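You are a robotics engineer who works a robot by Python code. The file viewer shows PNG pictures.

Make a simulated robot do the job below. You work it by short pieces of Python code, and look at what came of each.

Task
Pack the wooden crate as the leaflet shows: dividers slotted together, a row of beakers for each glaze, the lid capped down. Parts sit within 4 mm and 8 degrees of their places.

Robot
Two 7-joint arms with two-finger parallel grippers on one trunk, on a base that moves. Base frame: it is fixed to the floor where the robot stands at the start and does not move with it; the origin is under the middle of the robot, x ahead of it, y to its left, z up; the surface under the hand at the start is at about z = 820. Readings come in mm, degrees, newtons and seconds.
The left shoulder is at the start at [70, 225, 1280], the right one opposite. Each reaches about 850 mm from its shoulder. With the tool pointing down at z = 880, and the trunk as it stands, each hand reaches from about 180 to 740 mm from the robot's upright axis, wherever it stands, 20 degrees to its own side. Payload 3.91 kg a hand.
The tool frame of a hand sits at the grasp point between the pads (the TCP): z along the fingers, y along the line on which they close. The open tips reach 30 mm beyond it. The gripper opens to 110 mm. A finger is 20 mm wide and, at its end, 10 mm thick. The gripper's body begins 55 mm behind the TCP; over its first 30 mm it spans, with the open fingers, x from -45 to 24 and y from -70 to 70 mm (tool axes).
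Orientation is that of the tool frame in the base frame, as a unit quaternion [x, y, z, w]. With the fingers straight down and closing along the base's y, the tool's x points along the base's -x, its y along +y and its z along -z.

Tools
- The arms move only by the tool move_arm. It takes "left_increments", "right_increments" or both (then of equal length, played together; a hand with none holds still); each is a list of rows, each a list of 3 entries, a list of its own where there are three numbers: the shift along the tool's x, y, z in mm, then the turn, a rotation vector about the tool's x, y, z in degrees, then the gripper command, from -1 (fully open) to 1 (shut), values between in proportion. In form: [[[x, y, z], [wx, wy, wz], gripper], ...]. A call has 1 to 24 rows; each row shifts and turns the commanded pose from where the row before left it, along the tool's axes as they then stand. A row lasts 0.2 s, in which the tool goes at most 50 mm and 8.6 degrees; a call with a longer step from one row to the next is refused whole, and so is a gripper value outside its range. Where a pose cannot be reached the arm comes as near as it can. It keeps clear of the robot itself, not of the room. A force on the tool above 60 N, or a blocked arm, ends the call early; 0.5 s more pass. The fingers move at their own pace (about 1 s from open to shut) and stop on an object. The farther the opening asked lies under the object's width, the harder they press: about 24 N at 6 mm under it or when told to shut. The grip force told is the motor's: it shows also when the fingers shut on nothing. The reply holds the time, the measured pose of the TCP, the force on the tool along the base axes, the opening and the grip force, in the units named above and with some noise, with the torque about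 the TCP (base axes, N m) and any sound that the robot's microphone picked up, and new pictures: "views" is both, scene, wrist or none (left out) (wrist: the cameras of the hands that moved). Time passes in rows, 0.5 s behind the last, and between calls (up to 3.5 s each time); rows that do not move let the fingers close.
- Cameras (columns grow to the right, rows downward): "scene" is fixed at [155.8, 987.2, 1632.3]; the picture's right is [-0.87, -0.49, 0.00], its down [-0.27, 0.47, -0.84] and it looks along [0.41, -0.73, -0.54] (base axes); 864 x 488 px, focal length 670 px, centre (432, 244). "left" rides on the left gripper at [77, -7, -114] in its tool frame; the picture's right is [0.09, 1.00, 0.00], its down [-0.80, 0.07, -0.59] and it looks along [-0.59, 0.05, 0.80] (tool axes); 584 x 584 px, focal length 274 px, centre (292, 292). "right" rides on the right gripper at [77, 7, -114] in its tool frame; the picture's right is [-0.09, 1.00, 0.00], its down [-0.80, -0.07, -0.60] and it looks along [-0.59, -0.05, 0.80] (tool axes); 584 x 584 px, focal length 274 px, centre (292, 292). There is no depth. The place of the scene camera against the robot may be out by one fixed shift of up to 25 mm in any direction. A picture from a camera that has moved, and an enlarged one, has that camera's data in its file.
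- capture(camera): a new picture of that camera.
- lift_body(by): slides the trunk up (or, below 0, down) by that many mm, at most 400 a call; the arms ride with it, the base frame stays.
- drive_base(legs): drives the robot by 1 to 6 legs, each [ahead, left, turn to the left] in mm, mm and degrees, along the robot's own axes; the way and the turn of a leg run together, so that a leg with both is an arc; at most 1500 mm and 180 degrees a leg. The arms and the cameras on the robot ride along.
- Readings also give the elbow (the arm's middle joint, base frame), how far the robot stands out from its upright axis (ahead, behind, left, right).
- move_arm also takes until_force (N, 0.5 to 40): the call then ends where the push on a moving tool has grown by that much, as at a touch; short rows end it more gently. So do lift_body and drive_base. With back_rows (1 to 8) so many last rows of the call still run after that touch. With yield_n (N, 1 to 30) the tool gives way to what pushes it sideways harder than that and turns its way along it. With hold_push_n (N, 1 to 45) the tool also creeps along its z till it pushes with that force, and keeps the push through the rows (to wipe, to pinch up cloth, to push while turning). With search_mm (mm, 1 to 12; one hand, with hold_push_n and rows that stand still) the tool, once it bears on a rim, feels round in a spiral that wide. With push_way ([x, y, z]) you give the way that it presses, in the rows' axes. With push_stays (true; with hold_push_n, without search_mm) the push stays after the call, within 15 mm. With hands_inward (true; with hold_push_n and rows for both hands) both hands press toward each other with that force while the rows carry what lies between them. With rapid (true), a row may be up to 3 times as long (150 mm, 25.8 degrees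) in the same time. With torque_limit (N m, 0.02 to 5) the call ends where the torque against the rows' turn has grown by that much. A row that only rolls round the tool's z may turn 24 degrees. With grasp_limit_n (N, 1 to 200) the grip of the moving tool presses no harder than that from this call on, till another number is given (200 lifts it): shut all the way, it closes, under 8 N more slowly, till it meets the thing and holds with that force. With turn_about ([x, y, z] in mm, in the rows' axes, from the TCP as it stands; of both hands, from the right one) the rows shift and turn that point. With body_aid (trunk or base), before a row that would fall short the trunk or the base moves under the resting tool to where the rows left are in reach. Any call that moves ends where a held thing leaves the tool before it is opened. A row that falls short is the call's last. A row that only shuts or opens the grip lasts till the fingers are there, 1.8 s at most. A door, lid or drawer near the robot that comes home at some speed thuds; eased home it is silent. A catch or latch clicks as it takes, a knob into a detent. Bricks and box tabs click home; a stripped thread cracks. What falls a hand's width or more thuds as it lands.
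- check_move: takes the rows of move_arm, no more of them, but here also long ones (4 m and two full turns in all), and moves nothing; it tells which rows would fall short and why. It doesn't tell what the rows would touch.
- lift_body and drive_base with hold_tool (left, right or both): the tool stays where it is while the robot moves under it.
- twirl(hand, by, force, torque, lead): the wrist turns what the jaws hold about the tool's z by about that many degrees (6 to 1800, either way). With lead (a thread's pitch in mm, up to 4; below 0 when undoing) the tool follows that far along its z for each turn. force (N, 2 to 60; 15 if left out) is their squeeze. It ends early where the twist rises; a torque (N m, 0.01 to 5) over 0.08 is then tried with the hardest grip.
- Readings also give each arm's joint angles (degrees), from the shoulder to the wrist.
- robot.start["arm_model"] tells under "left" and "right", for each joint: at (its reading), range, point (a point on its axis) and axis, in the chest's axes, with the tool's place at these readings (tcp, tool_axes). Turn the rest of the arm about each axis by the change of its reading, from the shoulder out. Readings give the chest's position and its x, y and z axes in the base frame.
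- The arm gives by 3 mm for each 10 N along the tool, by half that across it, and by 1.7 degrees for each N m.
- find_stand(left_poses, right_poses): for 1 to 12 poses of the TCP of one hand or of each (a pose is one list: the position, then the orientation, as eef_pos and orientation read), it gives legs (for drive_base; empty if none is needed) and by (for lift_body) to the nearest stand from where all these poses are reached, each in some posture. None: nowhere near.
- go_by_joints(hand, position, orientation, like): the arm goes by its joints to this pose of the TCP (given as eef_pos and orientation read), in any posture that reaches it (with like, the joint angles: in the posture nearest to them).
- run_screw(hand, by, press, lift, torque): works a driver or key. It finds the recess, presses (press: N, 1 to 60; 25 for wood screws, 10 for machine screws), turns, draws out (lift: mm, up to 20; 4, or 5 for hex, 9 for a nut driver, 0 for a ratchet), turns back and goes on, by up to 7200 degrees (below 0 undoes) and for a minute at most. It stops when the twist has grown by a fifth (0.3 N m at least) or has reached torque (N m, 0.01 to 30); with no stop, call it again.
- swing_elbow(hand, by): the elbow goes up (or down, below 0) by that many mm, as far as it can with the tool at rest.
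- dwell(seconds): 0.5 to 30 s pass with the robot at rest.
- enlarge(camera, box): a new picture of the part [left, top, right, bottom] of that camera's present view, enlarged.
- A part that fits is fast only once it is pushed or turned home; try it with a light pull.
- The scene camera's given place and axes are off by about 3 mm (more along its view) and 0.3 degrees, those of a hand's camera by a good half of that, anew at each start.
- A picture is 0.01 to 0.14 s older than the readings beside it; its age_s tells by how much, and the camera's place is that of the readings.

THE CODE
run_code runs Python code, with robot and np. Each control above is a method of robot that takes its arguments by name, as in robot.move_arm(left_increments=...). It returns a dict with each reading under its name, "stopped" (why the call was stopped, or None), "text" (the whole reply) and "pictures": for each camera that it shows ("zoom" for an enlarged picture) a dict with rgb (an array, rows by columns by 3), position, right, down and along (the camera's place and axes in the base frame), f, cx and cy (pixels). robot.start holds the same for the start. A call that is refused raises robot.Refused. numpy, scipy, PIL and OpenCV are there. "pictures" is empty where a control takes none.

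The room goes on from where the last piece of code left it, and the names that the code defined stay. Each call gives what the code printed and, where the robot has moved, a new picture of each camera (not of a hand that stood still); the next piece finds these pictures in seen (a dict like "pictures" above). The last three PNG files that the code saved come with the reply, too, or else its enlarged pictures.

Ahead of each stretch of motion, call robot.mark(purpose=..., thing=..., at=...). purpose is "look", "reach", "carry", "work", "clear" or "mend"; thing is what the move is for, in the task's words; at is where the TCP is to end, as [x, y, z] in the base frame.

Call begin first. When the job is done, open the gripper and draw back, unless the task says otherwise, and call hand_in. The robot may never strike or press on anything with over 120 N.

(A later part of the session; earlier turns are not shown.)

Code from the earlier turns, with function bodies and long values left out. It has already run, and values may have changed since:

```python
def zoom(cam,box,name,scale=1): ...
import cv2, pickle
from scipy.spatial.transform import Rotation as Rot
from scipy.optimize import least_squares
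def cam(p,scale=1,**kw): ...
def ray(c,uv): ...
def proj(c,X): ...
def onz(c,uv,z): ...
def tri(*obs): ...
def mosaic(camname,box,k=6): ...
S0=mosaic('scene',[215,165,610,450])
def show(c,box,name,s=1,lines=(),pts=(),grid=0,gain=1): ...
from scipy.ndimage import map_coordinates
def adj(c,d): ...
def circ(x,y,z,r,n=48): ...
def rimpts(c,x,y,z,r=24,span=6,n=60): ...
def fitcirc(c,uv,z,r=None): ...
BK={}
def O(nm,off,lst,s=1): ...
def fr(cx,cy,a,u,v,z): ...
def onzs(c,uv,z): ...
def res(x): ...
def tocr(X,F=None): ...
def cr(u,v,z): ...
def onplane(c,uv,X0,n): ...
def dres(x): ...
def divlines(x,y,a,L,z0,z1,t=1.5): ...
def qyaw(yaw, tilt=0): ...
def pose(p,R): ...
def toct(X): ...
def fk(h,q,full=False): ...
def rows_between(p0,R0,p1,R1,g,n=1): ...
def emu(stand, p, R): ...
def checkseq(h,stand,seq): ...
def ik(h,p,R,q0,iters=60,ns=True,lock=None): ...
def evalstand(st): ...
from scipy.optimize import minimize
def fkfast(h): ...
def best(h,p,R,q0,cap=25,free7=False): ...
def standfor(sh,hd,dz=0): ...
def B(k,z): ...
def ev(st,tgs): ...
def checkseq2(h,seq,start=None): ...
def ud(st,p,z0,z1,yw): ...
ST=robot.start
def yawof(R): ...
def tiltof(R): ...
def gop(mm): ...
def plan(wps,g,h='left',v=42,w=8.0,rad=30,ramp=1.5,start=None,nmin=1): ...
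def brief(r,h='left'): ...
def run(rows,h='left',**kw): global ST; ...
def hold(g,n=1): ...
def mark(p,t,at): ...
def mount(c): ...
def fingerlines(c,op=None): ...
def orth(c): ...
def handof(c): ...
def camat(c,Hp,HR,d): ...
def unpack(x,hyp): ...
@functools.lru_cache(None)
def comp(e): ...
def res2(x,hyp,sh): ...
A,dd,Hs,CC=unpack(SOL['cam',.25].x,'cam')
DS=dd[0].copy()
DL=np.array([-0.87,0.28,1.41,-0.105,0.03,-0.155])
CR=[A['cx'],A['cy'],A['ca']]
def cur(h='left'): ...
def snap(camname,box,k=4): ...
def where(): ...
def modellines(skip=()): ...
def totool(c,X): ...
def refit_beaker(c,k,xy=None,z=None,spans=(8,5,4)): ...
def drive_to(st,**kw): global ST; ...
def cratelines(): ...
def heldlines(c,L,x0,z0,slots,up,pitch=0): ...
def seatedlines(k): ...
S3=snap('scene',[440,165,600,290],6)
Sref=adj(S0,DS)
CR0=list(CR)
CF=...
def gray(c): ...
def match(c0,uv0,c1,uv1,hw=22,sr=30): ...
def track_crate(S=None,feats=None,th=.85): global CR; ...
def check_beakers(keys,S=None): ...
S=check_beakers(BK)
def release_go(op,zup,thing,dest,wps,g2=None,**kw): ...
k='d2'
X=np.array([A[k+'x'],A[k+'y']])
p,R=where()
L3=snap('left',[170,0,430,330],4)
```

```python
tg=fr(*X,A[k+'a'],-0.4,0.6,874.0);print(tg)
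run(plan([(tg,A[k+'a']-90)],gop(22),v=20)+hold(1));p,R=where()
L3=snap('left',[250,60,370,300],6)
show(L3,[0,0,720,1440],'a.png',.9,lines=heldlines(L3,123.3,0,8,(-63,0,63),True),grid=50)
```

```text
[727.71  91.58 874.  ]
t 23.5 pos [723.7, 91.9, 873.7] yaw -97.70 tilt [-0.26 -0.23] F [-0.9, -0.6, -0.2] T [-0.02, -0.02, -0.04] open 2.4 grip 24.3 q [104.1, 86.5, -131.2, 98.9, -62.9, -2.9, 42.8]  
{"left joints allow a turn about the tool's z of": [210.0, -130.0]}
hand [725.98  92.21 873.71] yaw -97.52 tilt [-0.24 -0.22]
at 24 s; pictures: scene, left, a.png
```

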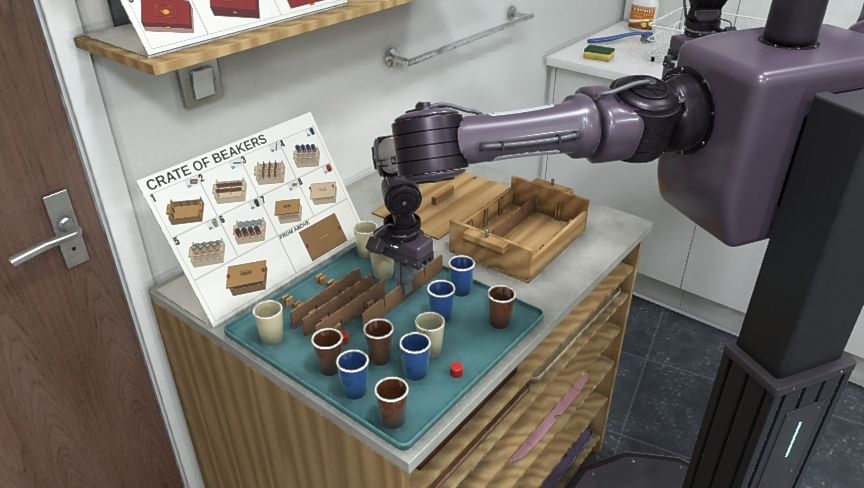

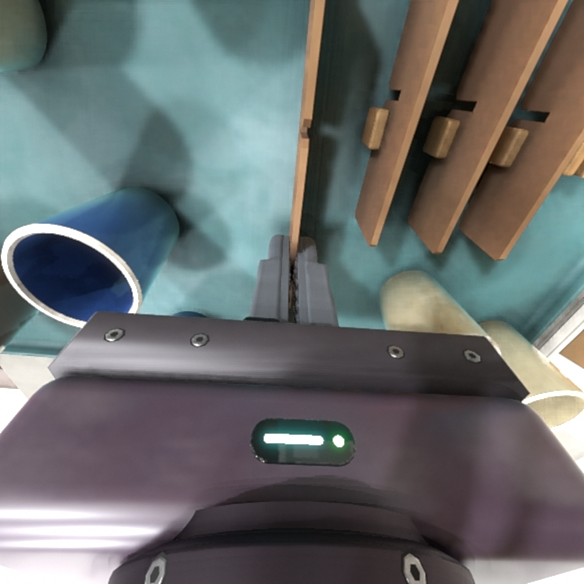

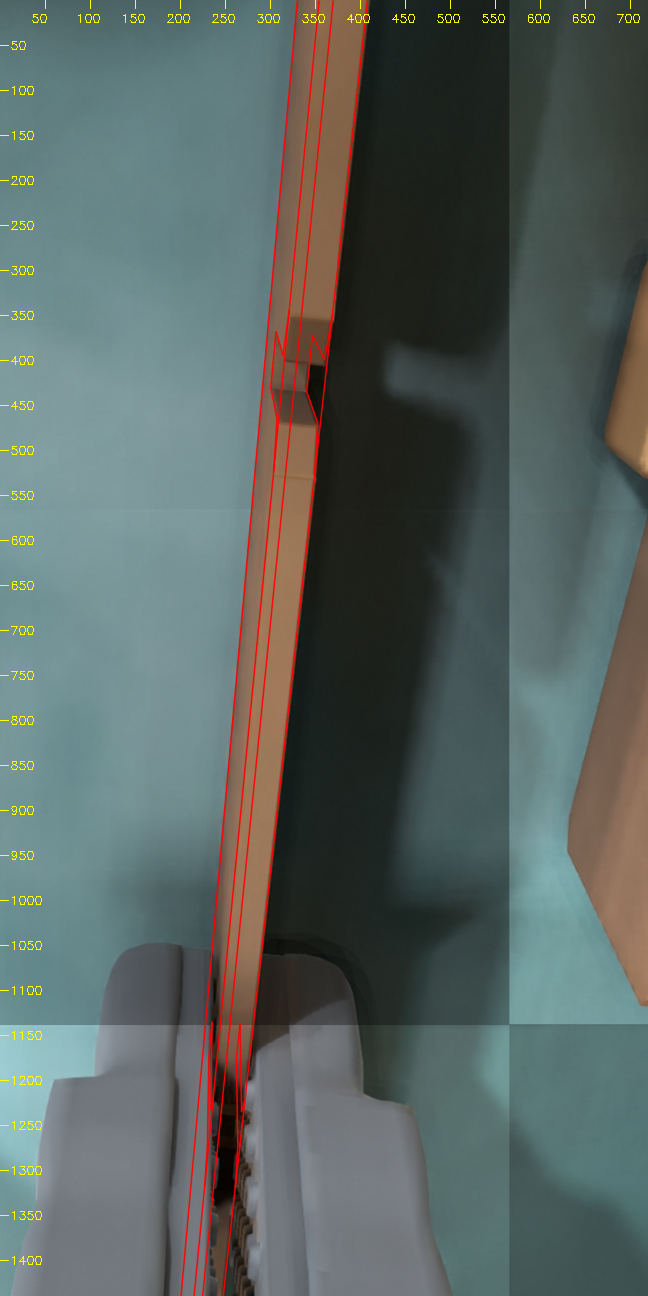

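```python
YC=CR[2]-90
mark('carry','long divider',cr(0,-31.5,877))
run(plan([([p[0],p[1],988],R),(cr(0,-32,988),YC),(cr(0,-32,955),YC)],1,rad=[30,18]));p,R=where();print(tocr(p))
S3=track_crate()
L3=snap('left',[150,0,500,330],4)
for c,n,s in((L3,'a',1),(S3,'b',1.5)):
    show(c,[0,0,c['rgb'].shape[1],c['rgb'].shape[0]],n+'.png',s,lines=cratelines()+heldlines(c,123.3,-.1,8,(-63,0,63),True))
```

```text
t 29.1 pos [584.4, -218.1, 979.5] yaw -97.54 tilt [0.17 0.15] F [0.1, 0.2, -0.2] T [-0.03, 0.02, 0.02] open 2.4 grip 23.5 q [113.5, 33.6, -125.7, 110.1, -63.0, 10.6, 104.7]  
{'left hand out of reach, approached as far as the arm can': 'row 12 (row 12: joint 1, 2 at its end (1 is at the shoulder); short by 7.0 mm and 0.0 degrees)', "left joints allow a turn about the tool's z of": [270.0, -60.0]}
hand [ 583.23 -217.32  977.93] yaw -97.44 tilt [0.13 0.42]
[  4.07 -32.83 977.93]
crate [ 615.21 -225.67   -7.56] moved [ 0.54 -0.12 -0.03] n 6 rms 0.84
at 29 s; pictures: scene, left, a.png, b.png
```

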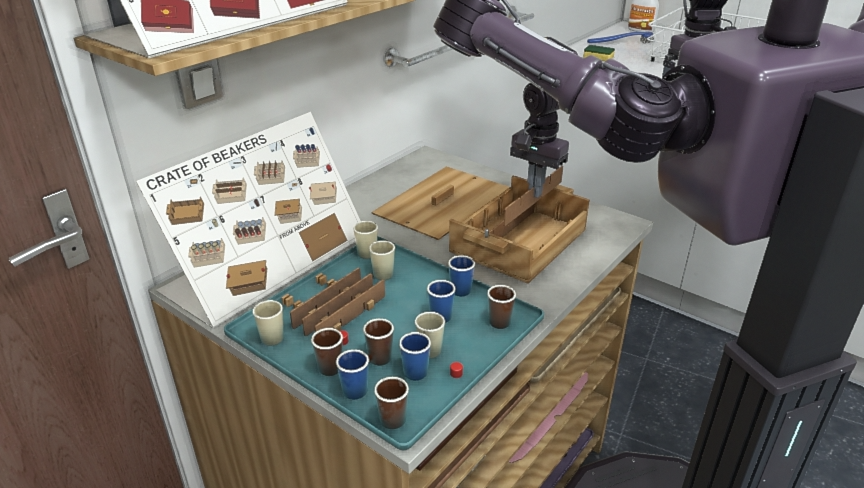

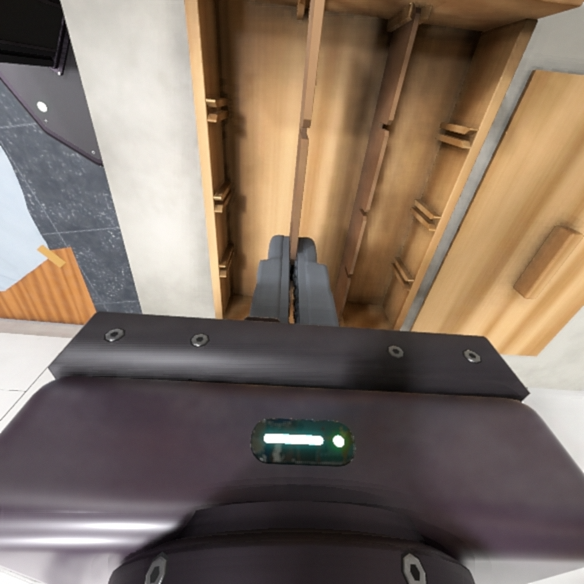

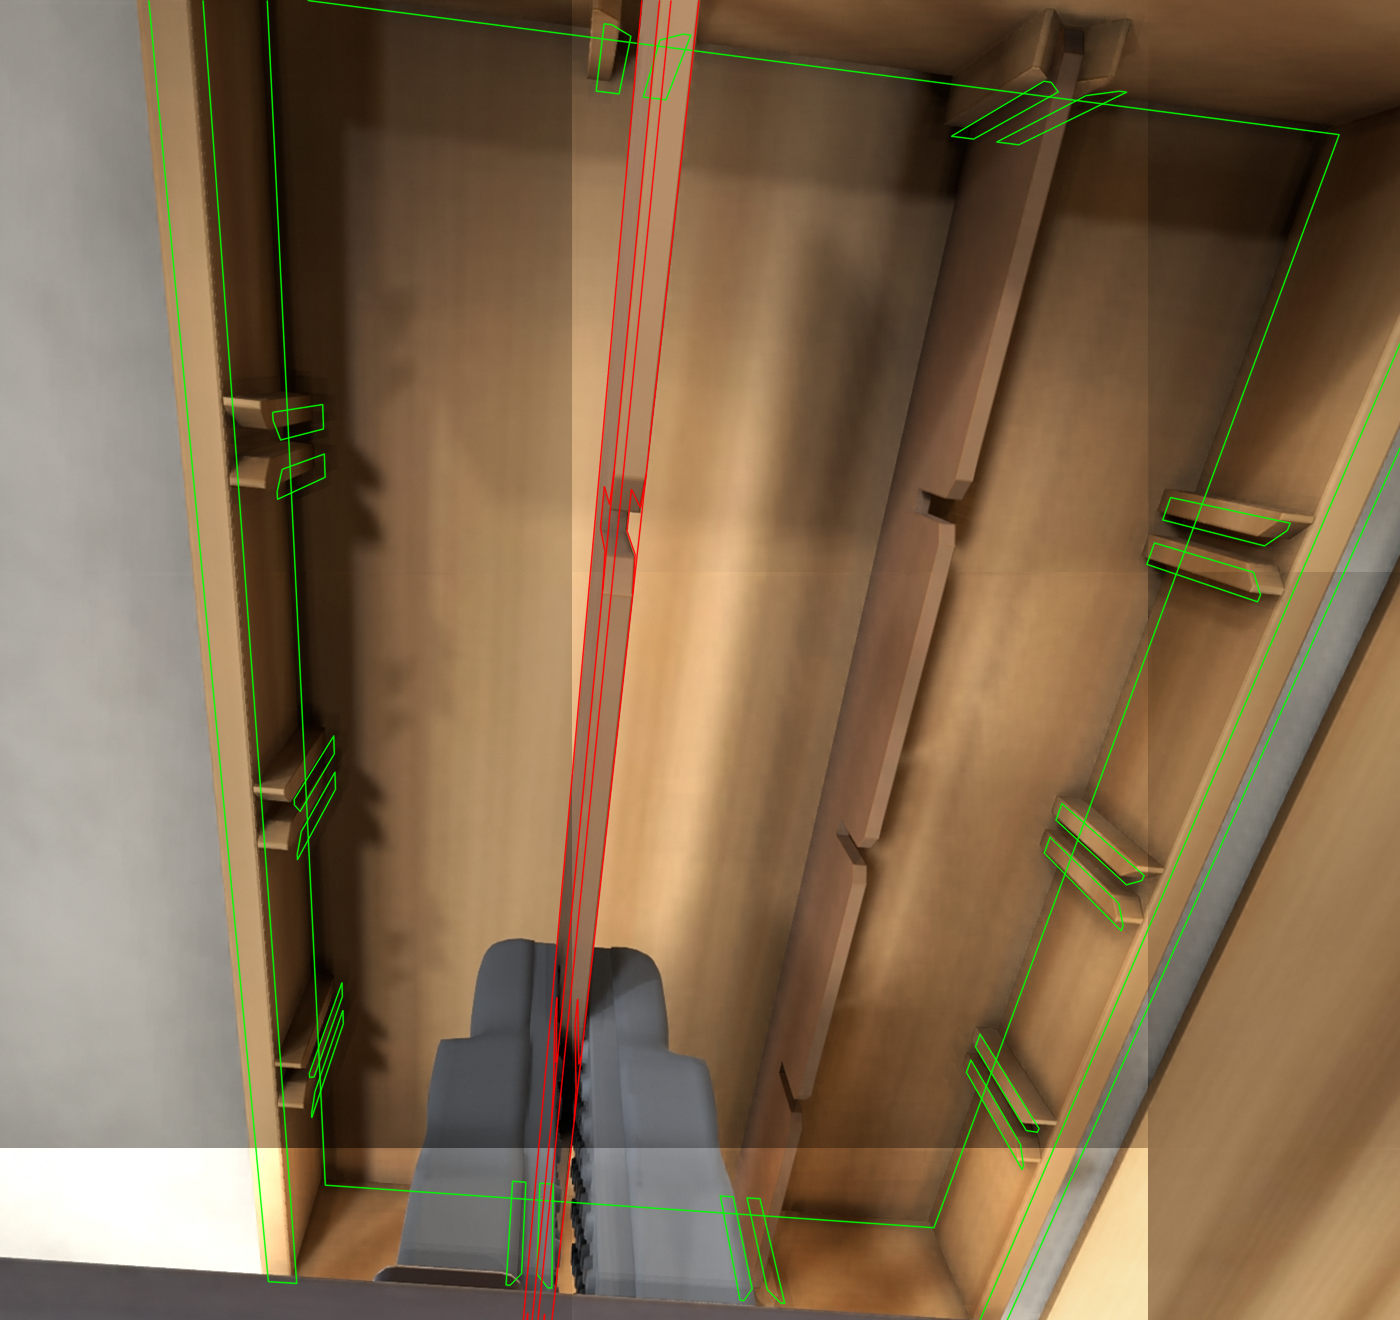

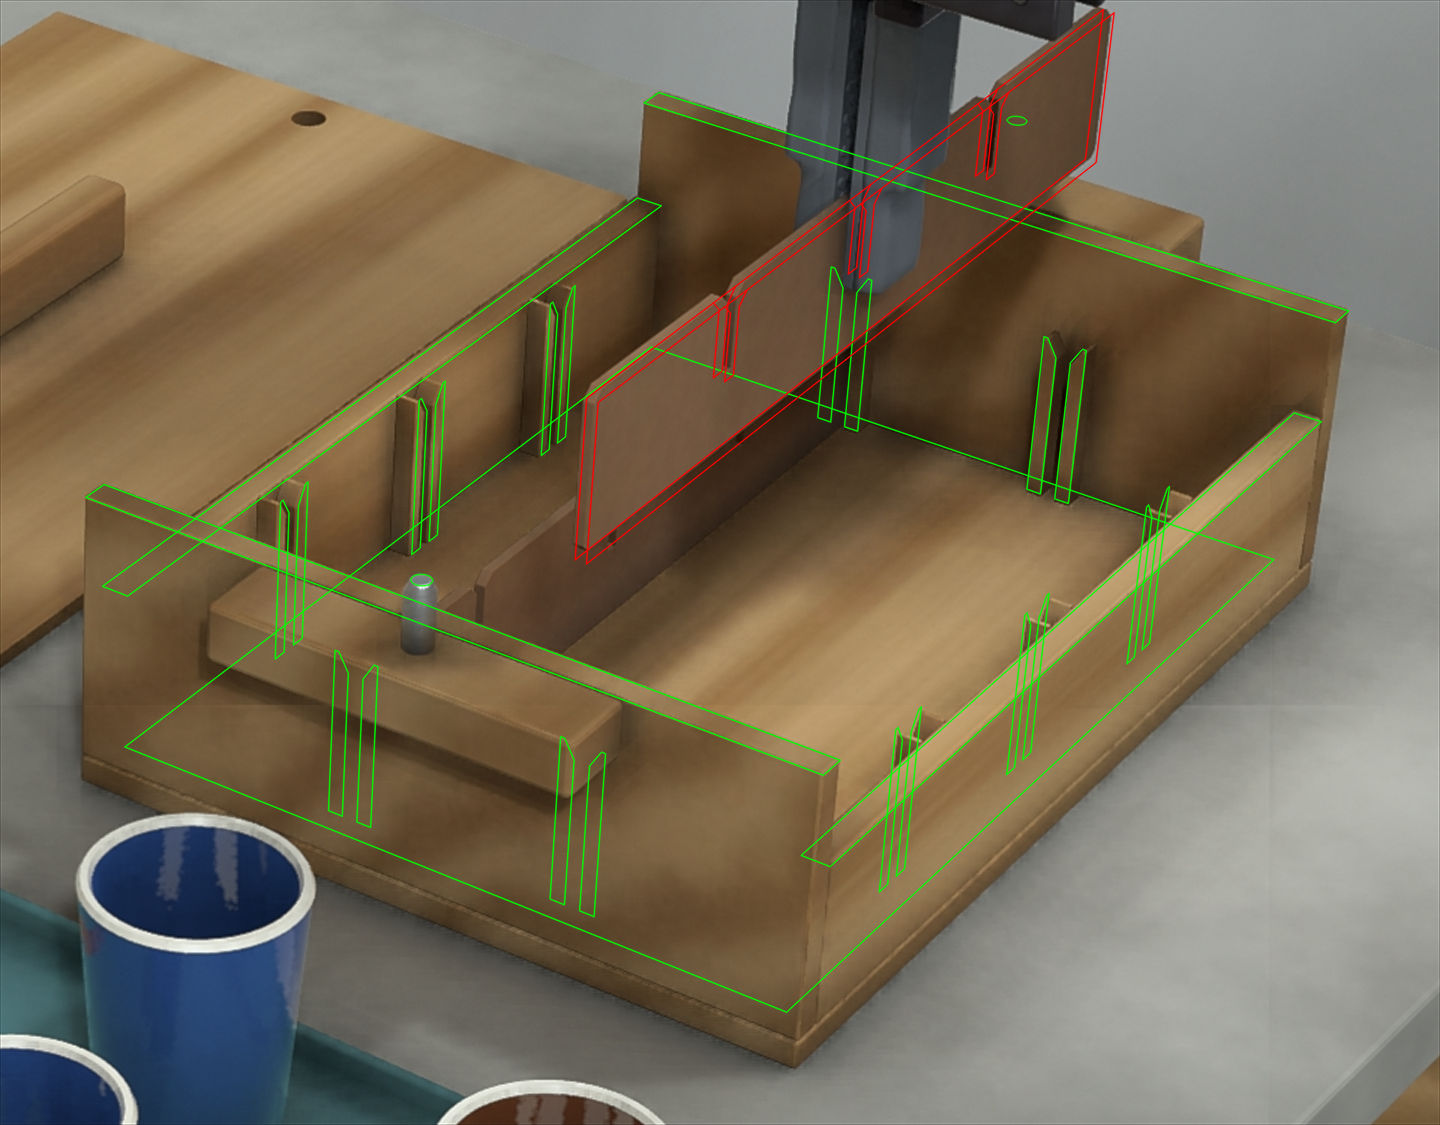

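```python
print(ST['text'])
p0=np.array([725.98,92.21,873.71]);R0_=qyaw(-97.5)
rows=plan([([p0[0],p0[1],988],R0_),(cr(0,-32,988),YC),(cr(0,-32,955),YC)],1,rad=[30,18],start=(p0,R0_))
def poses(rows,start):
    p,R=start;o=[]
    for s,w,g in rows:
        p=p+R.apply(s);R=R*Rot.from_rotvec(np.radians(w));o.append((p,R))
    return o
for i,(pp,RR) in enumerate(poses(rows,(p0,R0_))): print(i+1,tocr(pp))
```

```text
time_s: 29.1
left_eef_pos: [584.4, -218.1, 979.5]
left_orientation: [0.752, 0.659, 0.002, 0.0]
left_force: [0.1, 0.2, -0.2]
left_ft_torque: [-0.03, 0.02, 0.02]
left_opening: 2.4
left_grip_force: 23.5
left_joint angles: [113.5, 33.6, -125.7, 110.1, -63.0, 10.6, 104.7]
left_elbow: [621.7, 41.9, 1369.0]
left hand out of reach, approached as far as the arm can: row 12 (row 12: joint 1, 2 at its end (1 is at the shoulder); short by 7.0 mm and 0.0 degrees)
right_eef_pos: [355.9, -493.7, 1150.9]
right_orientation: [0.337, 0.942, 0.0, -0.001]
right_force: [-0.3, -0.9, 0.3]
right_ft_torque: [0.01, -0.01, 0.04]
right_opening: 110.2
right_grip_force: 0.0
right_joint angles: [-32.2, 144.1, 42.8, 113.5, -66.0, 37.2, 156.4]
right_elbow: [61.2, -494.7, 1478.9]
left joints allow a turn about the tool's z of: [270.0, -60.0]
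trunk travel left (down, up): [-771.0, 169.0]
robot x, y, heading: [142.7, -55.1, -39.4]
stands out: [508.0, 265.0, 454.0, 468.0]
chest position: [144.8, -57.6, 1278.1]
chest axes: [[0.7738, -0.6334, -0.0045], [0.6334, 0.7739, -0.0001], [0.0035, -0.0028, 1.0]]
1 [329.69  67.96 890.83]
2 [329.69  67.96 930.78]
3 [328.    67.45 970.55]
4 [297.14  58.09 988.  ]
5 [258.91  46.5  988.  ]
6 [220.68  34.91 988.  ]
7 [182.46  23.32 988.  ]
8 [144.23  11.73 988.  ]
9 [106.     0.14 988.  ]
10 [ 67.77 -11.45 988.  ]
11 [ 29.54 -23.04 988.  ]
12 [  0.1  -31.97 972.12]
13 [  0. -32. 955.]
at 29 s; pictures: none, as the robot has not moved
```

```python
def pnp(c,obs,sr=.25,st=4,quiet=False):
    def mk(x): 
        Hp=c['tcp']+x[:3];HR=Rot.from_rotvec(np.radians(x[3:]))*c['Rt'];d=camat(c,Hp,HR,DL);d['tcp'],d['Rt']=Hp,HR;return d
    def f(x):
        d=mk(x);return np.r_[np.concatenate([proj(d,X)-uv for X,uv in obs])/1.5,x[:3]/st,x[3:]/sr]
    s=least_squares(f,np.zeros(6),loss='soft_l1');d=mk(s.x)
    if not quiet: print('corr',s.x,'rms px %.1f'%(s.fun[:-6].std()*1.5),'true hand in crate',tocr(d['tcp']),'yaw-crate %.2f'%(yawof(d['Rt'])-CR[2]),'tilt',tiltof(d['Rt']))
    return d,s.x
zg=A['zf']+45.8
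us=(68.55,57.45,5.55,-5.55,-57.45,-68.55)
obs=[(cr(u,-86.5,zg),uv) for u,uv in zip(us,[(260,403),(264,483),(283,790),(287,846),(300,1064),(303,1104)])]+[(cr(u,86.5,zg),uv) for u,uv in zip(us,[(1284,517),(1257,589),(1140,869),(1120,918),(1036,1122),(1021,1160)])]+[(cr(118.3,-37.6,A['zf']),(587,78)),(cr(-A['Li'],-A['Wi'],A['zf']),(316,1182))]
Lc,x=pnp(L3,obs)
show(Lc,[0,0,1400,1320],'a.png',1,lines=cratelines()+seatedlines(('d',31.5)))
```

```text
corr [ 2.01 -2.31 -0.25  0.12  0.2  -0.03] rms px 2.2 true hand in crate [  2.04 -30.51 977.68] yaw-crate -89.91 tilt [-0.07  0.54]
at 29 s; pictures: a.png
```

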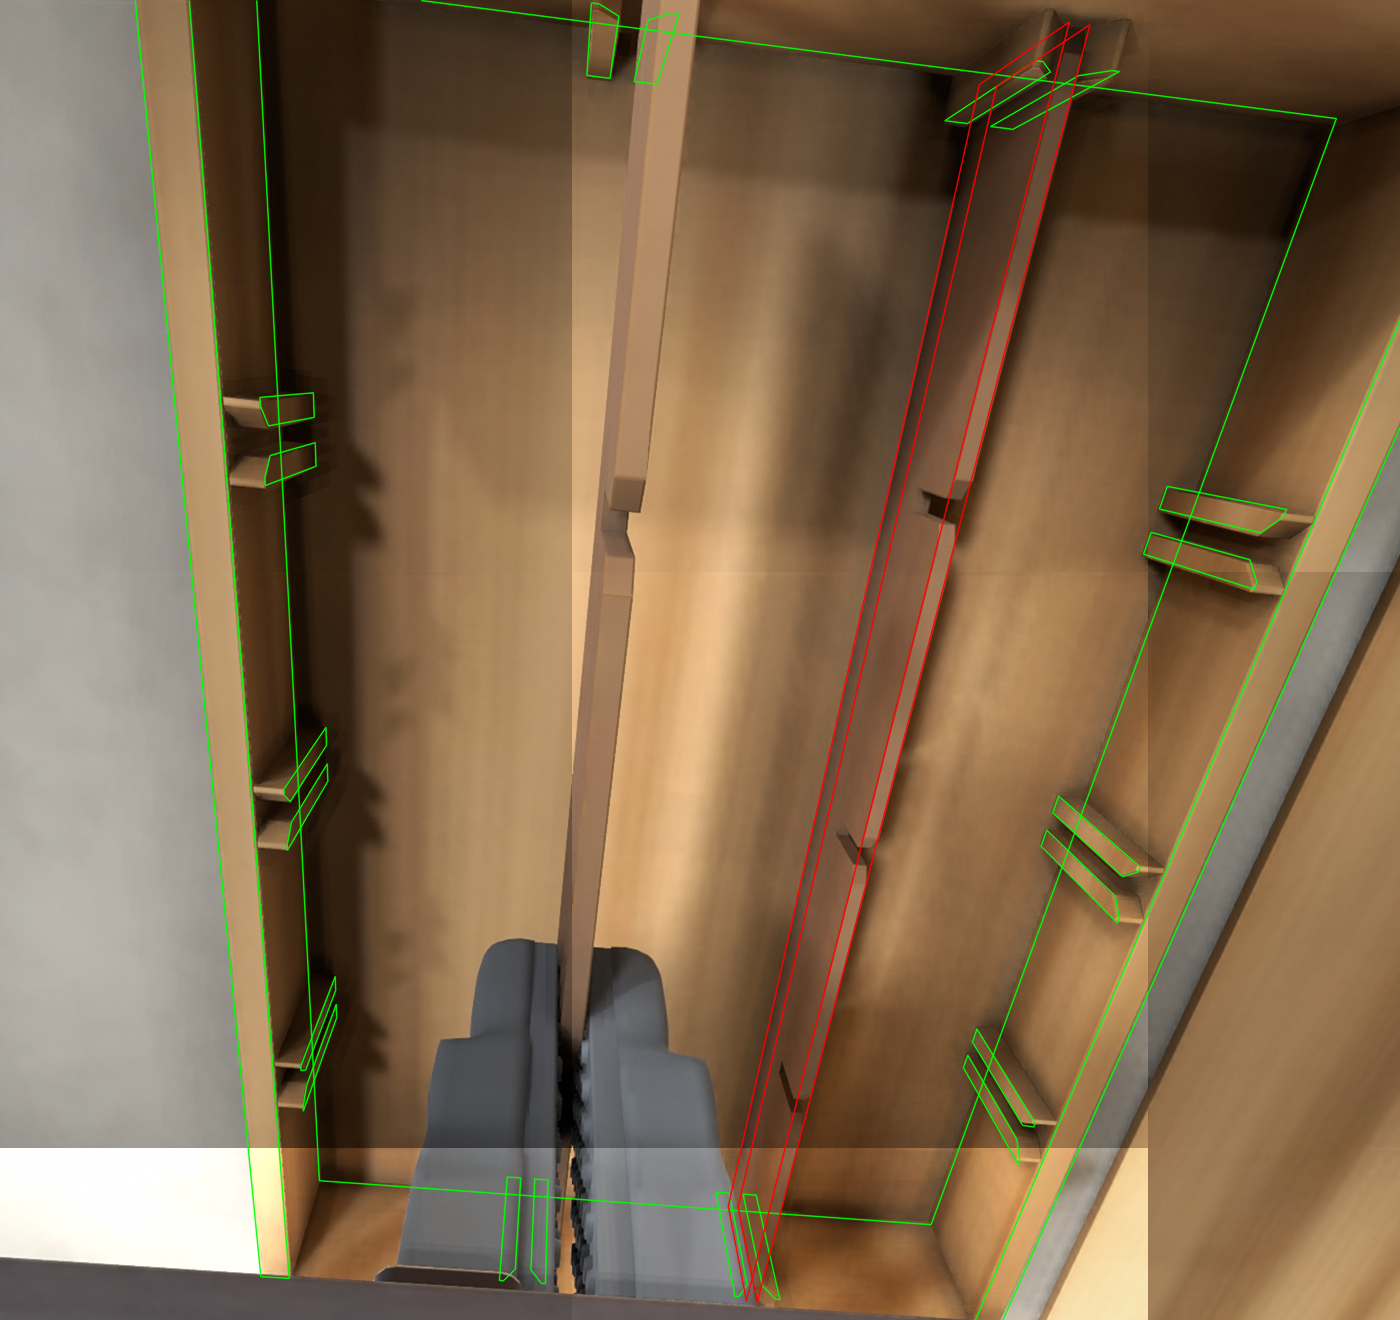

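```python
def cratesegs(divs=()):
    Lo,Li,Wo,Wi,zt,zf,zs,ze=[A[k] for k in('Lo','Li','Wo','Wi','zt','zf','zs','ze')];S=[]
    def add(a,b,step,w=1): S.append((cr(*a),cr(*b),step,w))
    for s in(-1,1):
        for v in(Wi,Wo): add((-Li,s*v,zs),(Li,s*v,zs),4)
        for u in(Li,Lo): add((s*u,-Wo,ze),(s*u,Wo,ze),4)
        for t in(-1,1):
            for u in(-63,0,63):
                for a in(5,6.1): add((u+t*a,s*86.5,zf+45.8),(u+t*a,s*92.5,zf+45.8),1)
                add((u+t*6.1,s*86.5,zf),(u+t*6.1,s*86.5,zf+45.8),5);add((u+t*2.1,s*86.5,zf),(u+t*2.1,s*86.5,zf+41),5)
                add((u+t*2.1,s*86.5,zf+41),(u+t*5,s*86.5,zf+45.8),1.5)
            for v in(-31.5,31.5):
                for a in(5,6.1): add((s*118.3,v+t*a,zf+45.8),(s*124,v+t*a,zf+45.8),1)
                add((s*118.3,v+t*6.1,zf),(s*118.3,v+t*6.1,zf+45.8),5)
    return S
def edgefit(c,segs,rng=4.5,sig=1.2,mask=None):
    k=c['f']/274.3
    g=cv2.GaussianBlur(np.log(c['rgb'].astype(np.float32).mean(2)+10),(0,0),sig*k/4*1.2)
    gx,gy=cv2.Sobel(g,cv2.CV_32F,1,0)/8,cv2.Sobel(g,cv2.CV_32F,0,1)/8
    X=[];T=[]
    for a,b,st,w in segs:
        n=max(2,int(np.linalg.norm(b-a)/st));X+=list(a+np.outer((np.arange(n)+.5)/n,b-a));T+=[(b-a)/np.linalg.norm(b-a)]*n
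    X=np.array(X);T=np.array(T);uv=proj(c,X);t=proj(c,X+T*.5)-uv;t/=np.linalg.norm(t,axis=1)[:,None]+1e-9;N=np.c_[-t[:,1],t[:,0]]
    Hh,W=g.shape;o=(uv-[c['cx'],c['cy']])/k+292
    ok=(uv[:,0]>8*k)&(uv[:,0]<W-8*k)&(uv[:,1]>5*k)&(uv[:,1]<Hh-5*k)&(o[:,1]<305+0.06*(o[:,0]-100))&((X-c['position'])@c['along']>20)
    ok&=~(mask(o) if mask else ((o[:,1]>228)&(np.abs(o[:,0]-293)<45))|(np.abs(o[:,0]-(318-o[:,1]*.097))<13))
    X,N=X[ok],N[ok]
    def mk(x):
        Hp=c['tcp']+x[:3];HR=Rot.from_rotvec(np.radians(x[3:]))*c['Rt'];d=camat(c,Hp,HR,DL);d['tcp'],d['Rt']=Hp,HR;return d
    def score(uv):
        q=[uv[:,1]-.5,uv[:,0]-.5];m=np.abs(map_coordinates(gx,q,order=1)*N[:,0]+map_coordinates(gy,q,order=1)*N[:,1])
        return (m/(m+0.03)).sum()
    gr=np.arange(-rng,rng+.01,.5);sc=np.array([[[score(proj(c,X-[a,b,z])) for z in(-2,-1,0,1,2)] for b in gr] for a in gr])
    i,j,l=np.unravel_index(sc.argmax(),sc.shape);x0=np.array([gr[i],gr[j],l-2,0,0,0.])
    s=minimize(lambda x:-score(proj(mk(x),X))+1.5*np.sum((x[3:]/.25)**2),x0,method='Nelder-Mead',options=dict(initial_simplex=x0+np.r_[np.zeros((1,6)),np.diag([.5,.5,.7,.15,.15,.15])],xatol=.02,fatol=.05,maxfev=700))
    d=mk(s.x);print('corr',s.x,'score %.2f (median %.2f)'%(-s.fun/len(X),np.median(sc)/len(X)),'n',len(X),'| true hand in crate',tocr(d['tcp']),'yaw-crate %.2f'%(yawof(d['Rt'])-CR[2]),'tilt',tiltof(d['Rt']))
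    return d,s.x
_,x_=edgefit(L3,cratesegs())
off=x[:3]*[1,1,0]
run(plan([(cr(0,-31.5,966)-off,YC),(cr(0,-31.5,928)-off,YC)],1,v=5,rad=4,ramp=0),until_force=3);p,R=where()
L3=snap('left',[150,0,560,330],4);Lc,x=edgefit(L3,cratesegs())
show(Lc,[0,0,1640,1320],'a.png',.9,lines=cratelines()+heldlines(Lc,123.3,-.1,8,(-63,0,63),True))
```

```text
corr [ 1.81 -1.5   0.83 -0.12  0.1  -0.01] score 0.63 (median 0.29) n 645 | true hand in crate [  2.81 -30.82 978.77] yaw-crate -89.89 tilt [0.02 0.3 ]
t 31.1 pos [582.1, -217.6, 950.2] yaw -97.62 tilt [-0.03 -0.48] F [-0.3, -0.4, 0.8] T [-0.03, -0.01, -0.01] open 2.4 grip 24.2 q [109.4, 33.3, -126.7, 108.6, -60.2, 7.2, 103.8] STOP stopped in row 8 (left hand): the force on the tool changed by as much as was asked; the commanded pose now lies on the row's line, as far along as the tool got
{"left joints allow a turn about the tool's z of": [280.0, -70.0]}
hand [ 582.85 -217.41  949.16] yaw -97.45 tilt [-0.15 -0.33]
corr [ 0.67 -1.31  0.16  0.02  0.03 -0.08] score 0.62 (median 0.30) n 601 | true hand in crate [  2.71 -32.34 949.31] yaw-crate -89.97 tilt [-0.18 -0.31]
at 31 s; pictures: scene, left, a.png
```

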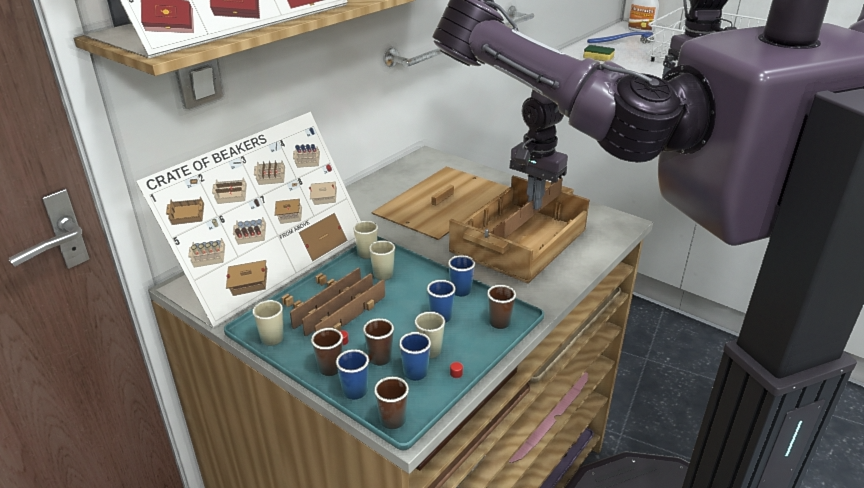

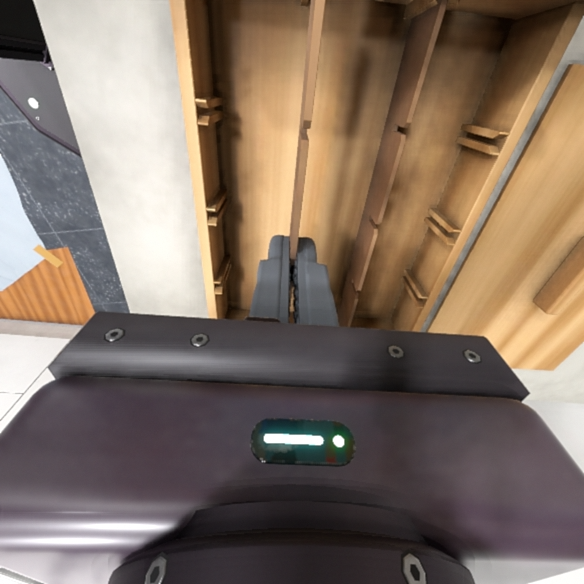

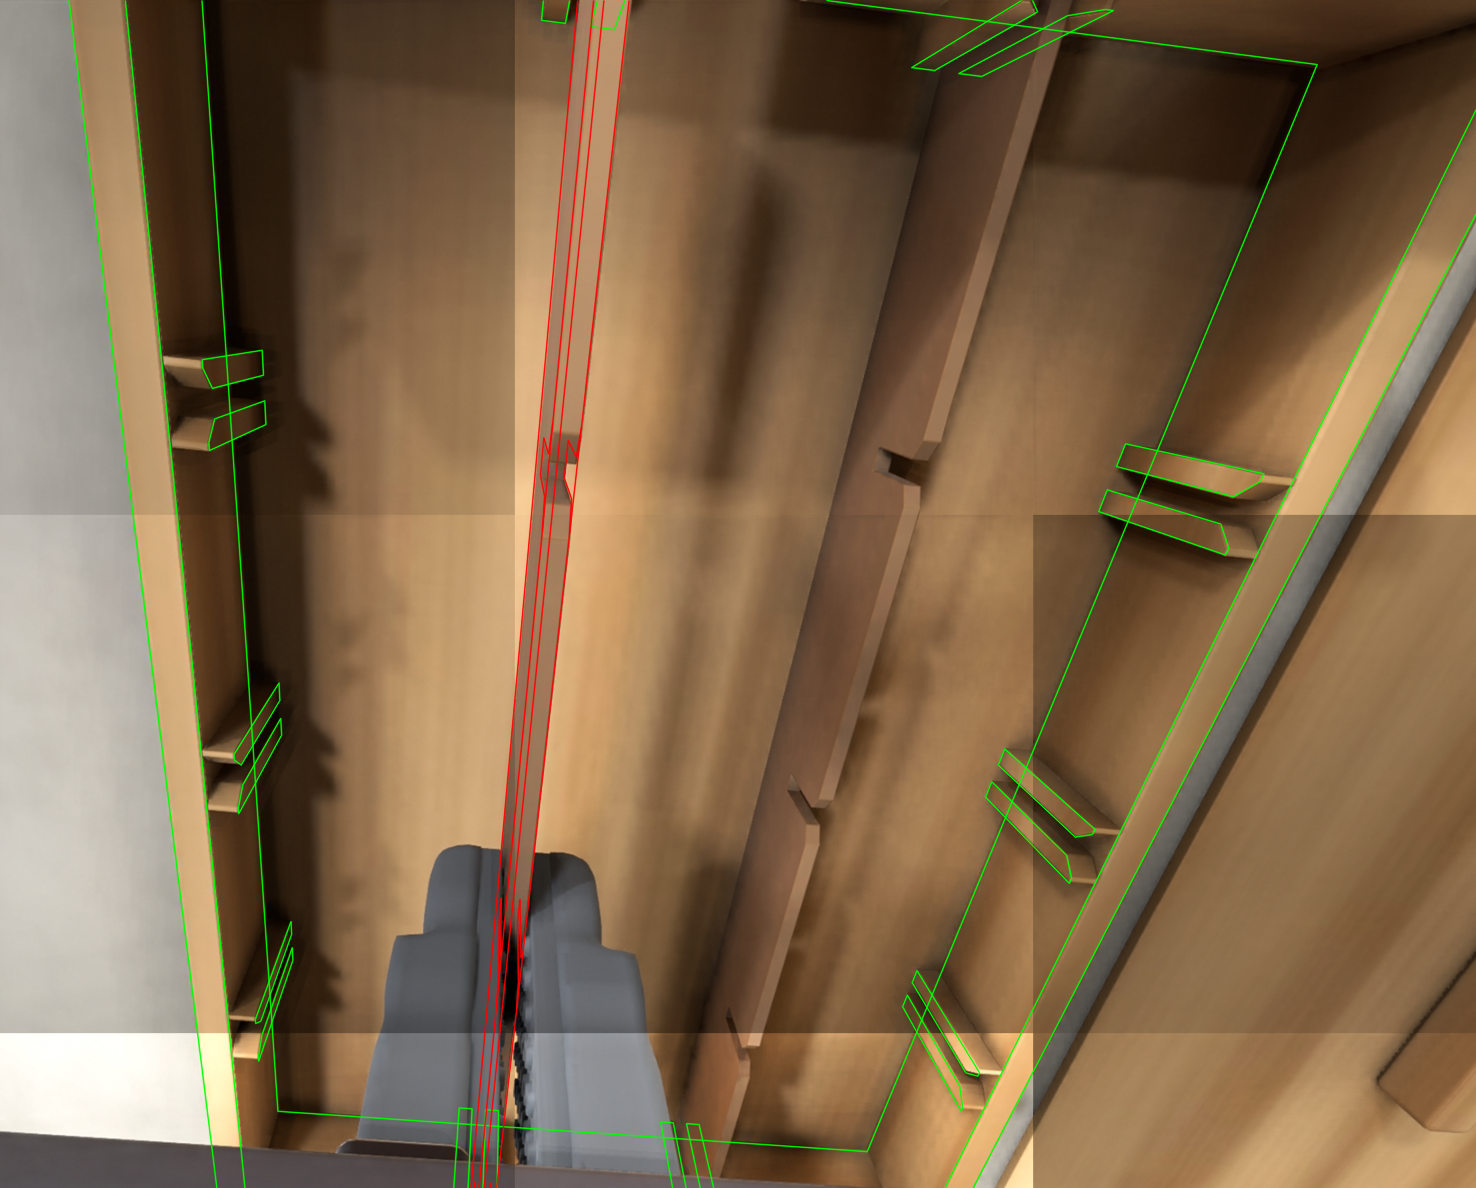

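```python
def seek(c,x,u,v,z,yaw=None):
    # target for the camera-derived frame so that the true hand lands at crate (u,v)
    return cr(u,v,z)-x[:3]*[1,1,0]
run(plan([(seek(Lc,x,0.2,-31.6,949.5),YC),(seek(Lc,x,0.2,-31.6,927),YC)],1,v=4,rad=1,ramp=0),until_force=3);p,R=where()
L3=snap('left',[150,0,560,330],4);Lc,x=edgefit(L3,cratesegs())
```

```text
t 33.5 pos [582.2, -220.7, 928.2] yaw -97.87 tilt [-0.01 -0.16] F [-0.2, 0.2, -0.1] T [0.01, -0.01, 0.0] open 2.4 grip 23.3 q [106.3, 31.9, -127.4, 106.4, -58.7, 5.2, 102.9]  
{"left joints allow a turn about the tool's z of": [280.0, -70.0]}
hand [ 582.45 -219.53  928.02] yaw -97.80 tilt [ 0.13 -0.1 ]
corr [ 1.47 -1.23 -0.91 -0.03  0.01 -0.  ] score 0.63 (median 0.30) n 548 | true hand in crate [  0.75 -31.67 927.11] yaw-crate -90.24 tilt [ 0.12 -0.12]
at 34 s; pictures: scene, left, 248_zoom.png, 249_zoom.png, 250_zoom.png
```

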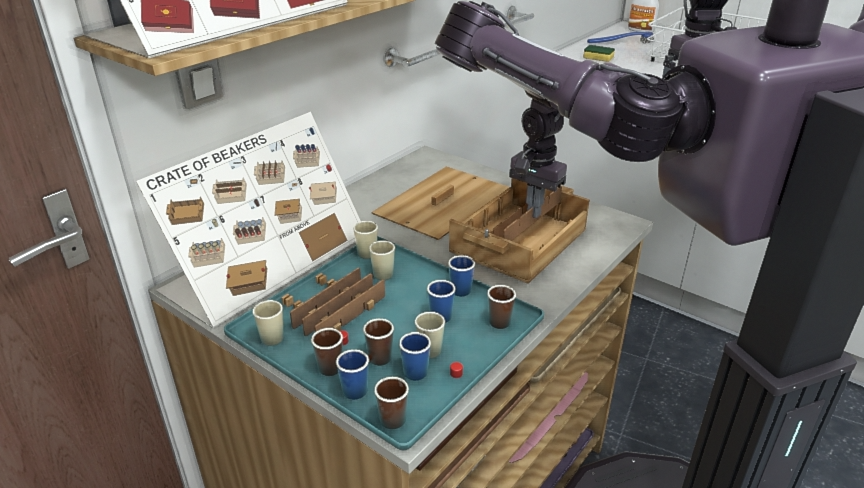

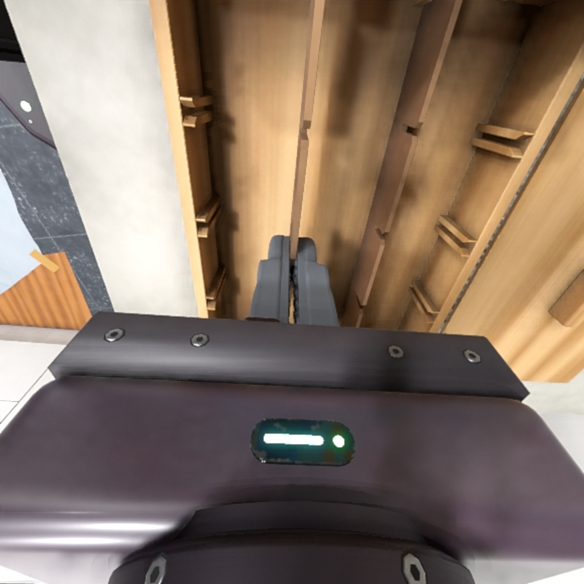

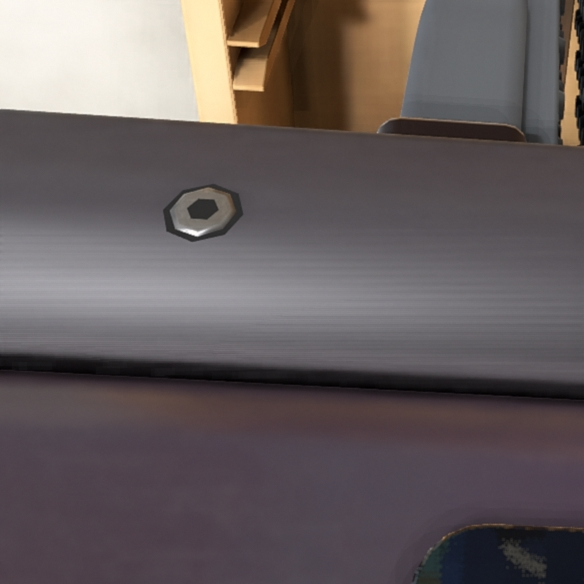

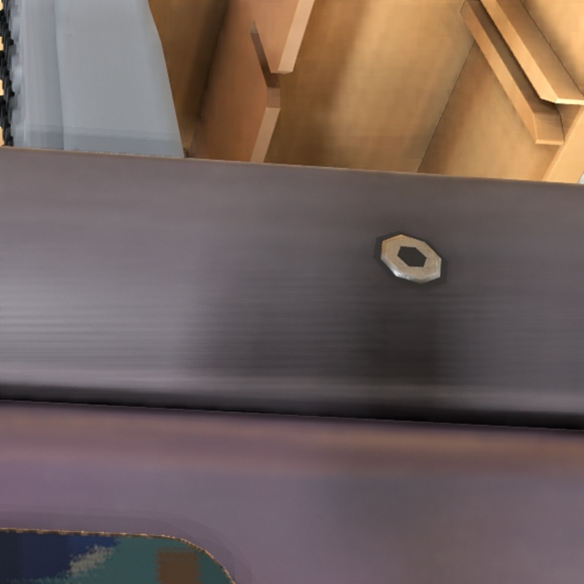

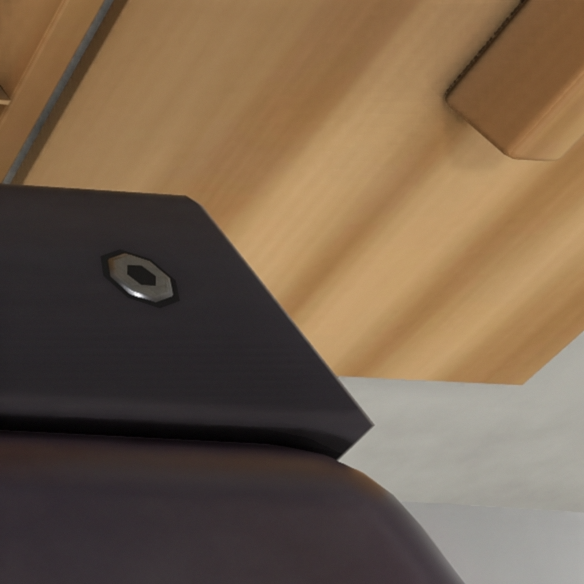

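```python
def down_to_touch(dz,g,F=5,step=5,lat=(0,0,0),R1=None):
    p,R=cur();n=int(np.ceil(dz/step))
    return run(plan([(p+np.array(lat)+[0,0,-min(6,dz/2)],R1 or R),(p+np.array(lat)+[0,0,-dz],R1 or R)],g,v=step,rad=1,ramp=0),until_force=F)
down_to_touch(56,1,5);p,R=where()
S3=track_crate()
show(S3,[0,0,960,750],'a.png',1.5,lines=seatedlines(('d',-31.5)))
```

```text
t 36.6 pos [584.1, -221.1, 878.6] yaw -97.86 tilt [-0.19 -0.47] F [-0.2, -0.1, -0.8] T [-0.01, -0.03, -0.01] open 2.4 grip 23.8 q [97.2, 31.2, -126.2, 101.0, -56.5, -0.1, 99.4] STOP stopped in row 12 (left hand): the force on the tool changed by as much as was asked; the commanded pose now lies on the row's line, as far along as the tool got
{"left joints allow a turn about the tool's z of": [280.0, -80.0]}
hand [ 584.   -221.51  876.48] yaw -97.64 tilt [-0.   -0.28]
crate [ 615.26 -225.79   -7.61] moved [ 0.59 -0.25 -0.08] n 7 rms 1.82
at 37 s; pictures: scene, left, a.png
```

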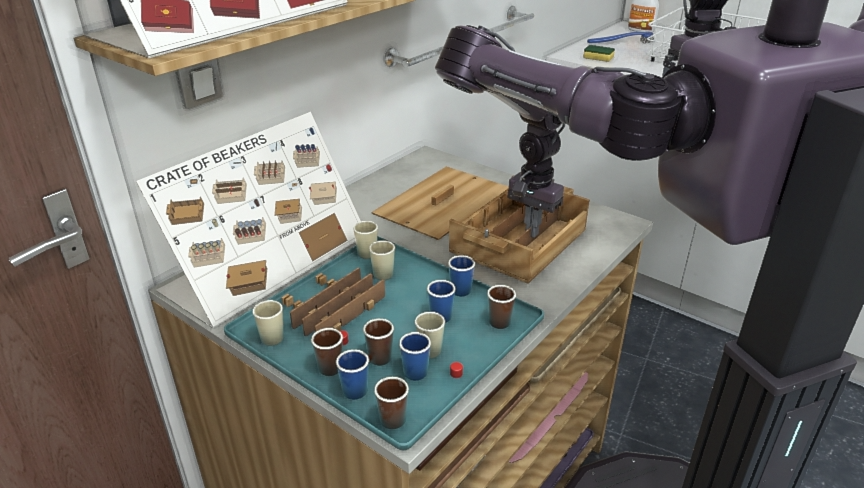

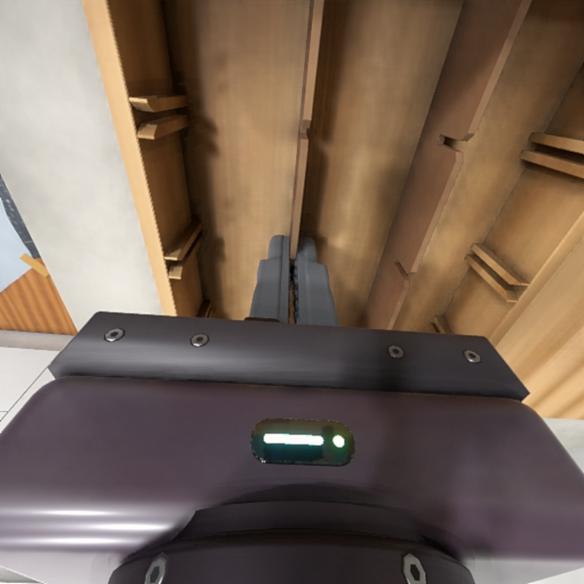

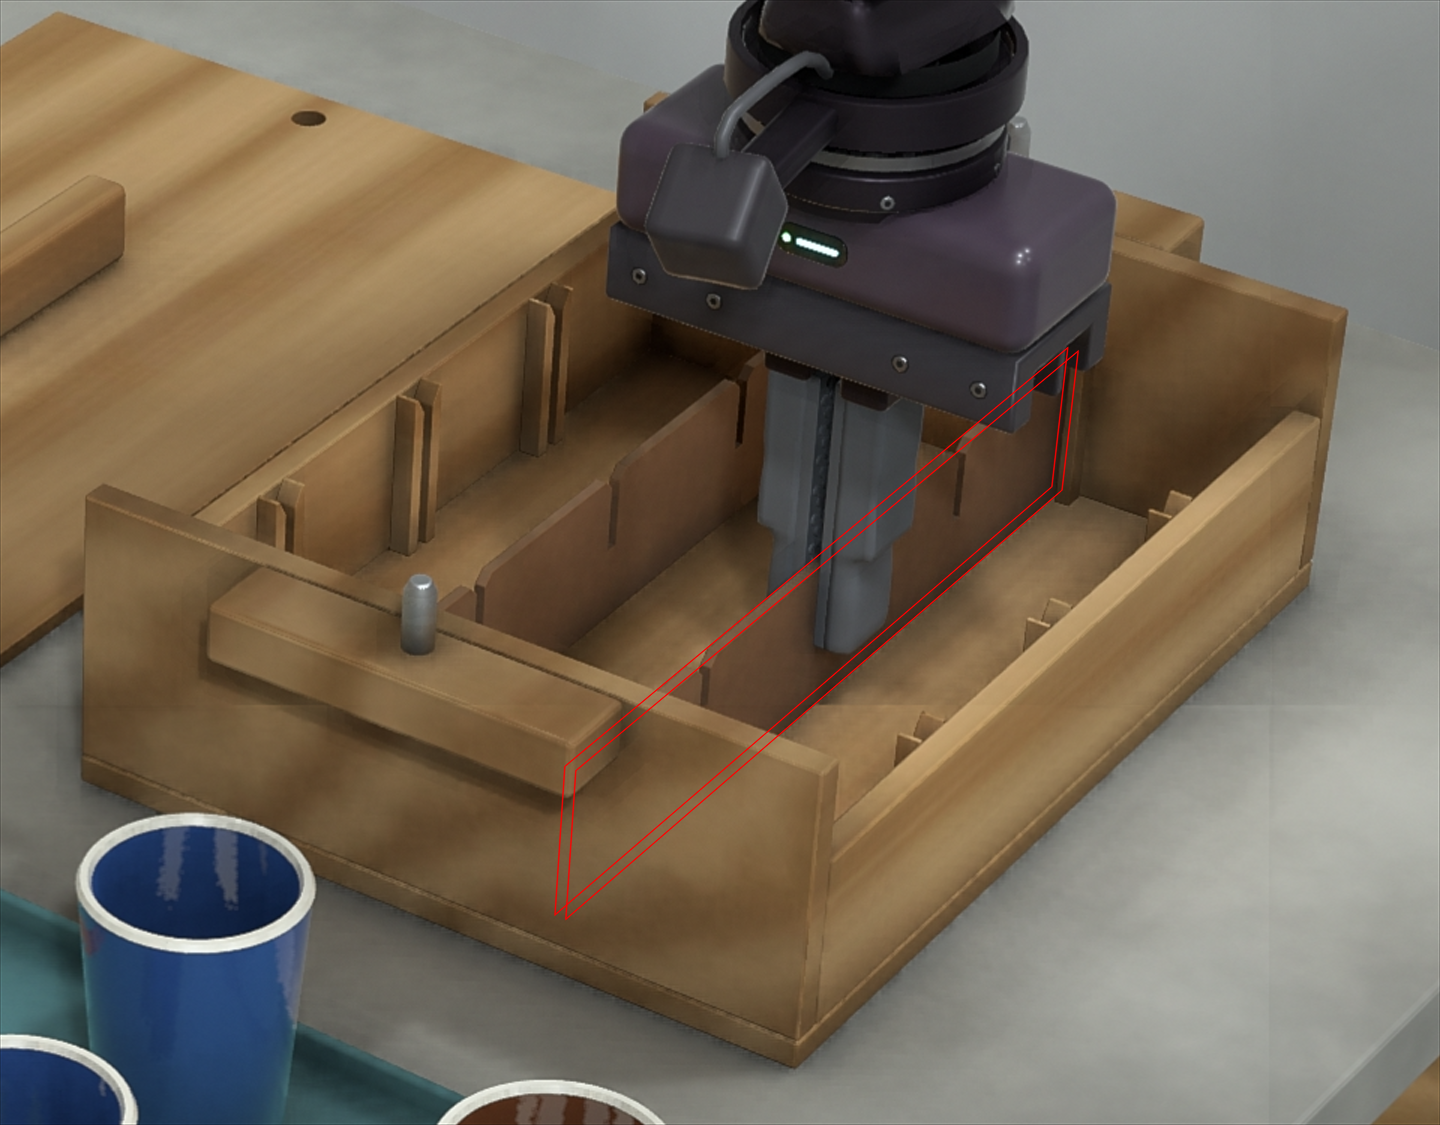

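```python
def go(wps,g,check=True,**kw):
    mk={k:kw.pop(k) for k in list(kw) if k in('until_force','grasp_limit_n','back_rows')};tail=kw.pop('tail',[])
    rows=plan(wps,g,**kw)+tail
    if check:
        t=robot.check_move(left_increments=rows)['text']
        if 'every row' not in t: raise RuntimeError(t)
    return run(rows,**mk)
def release_go(op,zup,thing,dest,wps,g2=None,**kw):
    p,R=cur()
    w=[([p[0],p[1],zup],R)]+wps
    t=robot.check_move(left_increments=plan(w,0,**kw))['text']
    if 'every row' not in t: raise RuntimeError(t)
    mark('clear',thing,[p[0],p[1],zup]);run(hold(gop(op)))
    mark('reach',dest[0],dest[1])
    go(w,g2 if g2 is not None else gop(op),**kw)
def divmarks(k,us): return [[fr(A[k+'x'],A[k+'y'],A[k+'a'],u,v,A['z1']) for v in(-6,6)] for u in us]
k='s1';X=np.array([A[k+'x'],A[k+'y']])
release_go(19,966,'long divider',('cross divider',[*X,874]),[([*X,958],A[k+'a']-90),([*X,912],A[k+'a']-90)],rad=[35,25],v=40)
p,R=where()
L3=snap('left',[170,0,460,330],4)
show(L3,[0,0,1160,1320],'a.png',.9,lines=modellines(('d1','d2'))+divmarks(k,(90,-90)))
```

```text
t 37.5 pos [584.9, -220.4, 877.2] yaw -97.70 tilt [-0.11 -0.4 ] F [0.7, 0.3, 0.2] T [0.01, -0.01, -0.01] open 19.3 grip 0.1 q [97.2, 31.3, -126.2, 101.0, -56.5, -0.2, 99.4]  
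{"left joints allow a turn about the tool's z of": [280.0, -80.0]}
t 41.7 pos [782.5, 193.4, 915.5] yaw -99.33 tilt [0. 0.] F [0.9, -0.1, 0.4] T [0.01, 0.0, 0.01] open 19.3 grip 0.1 q [109.1, 92.7, -127.0, 82.2, -72.0, 1.4, 19.9]  
{"left joints allow a turn about the tool's z of": [190.0, -150.0]}
hand [784.21 193.2  912.83] yaw -99.37 tilt [-0.08  0.06]
at 42 s; pictures: scene, left, a.png
```

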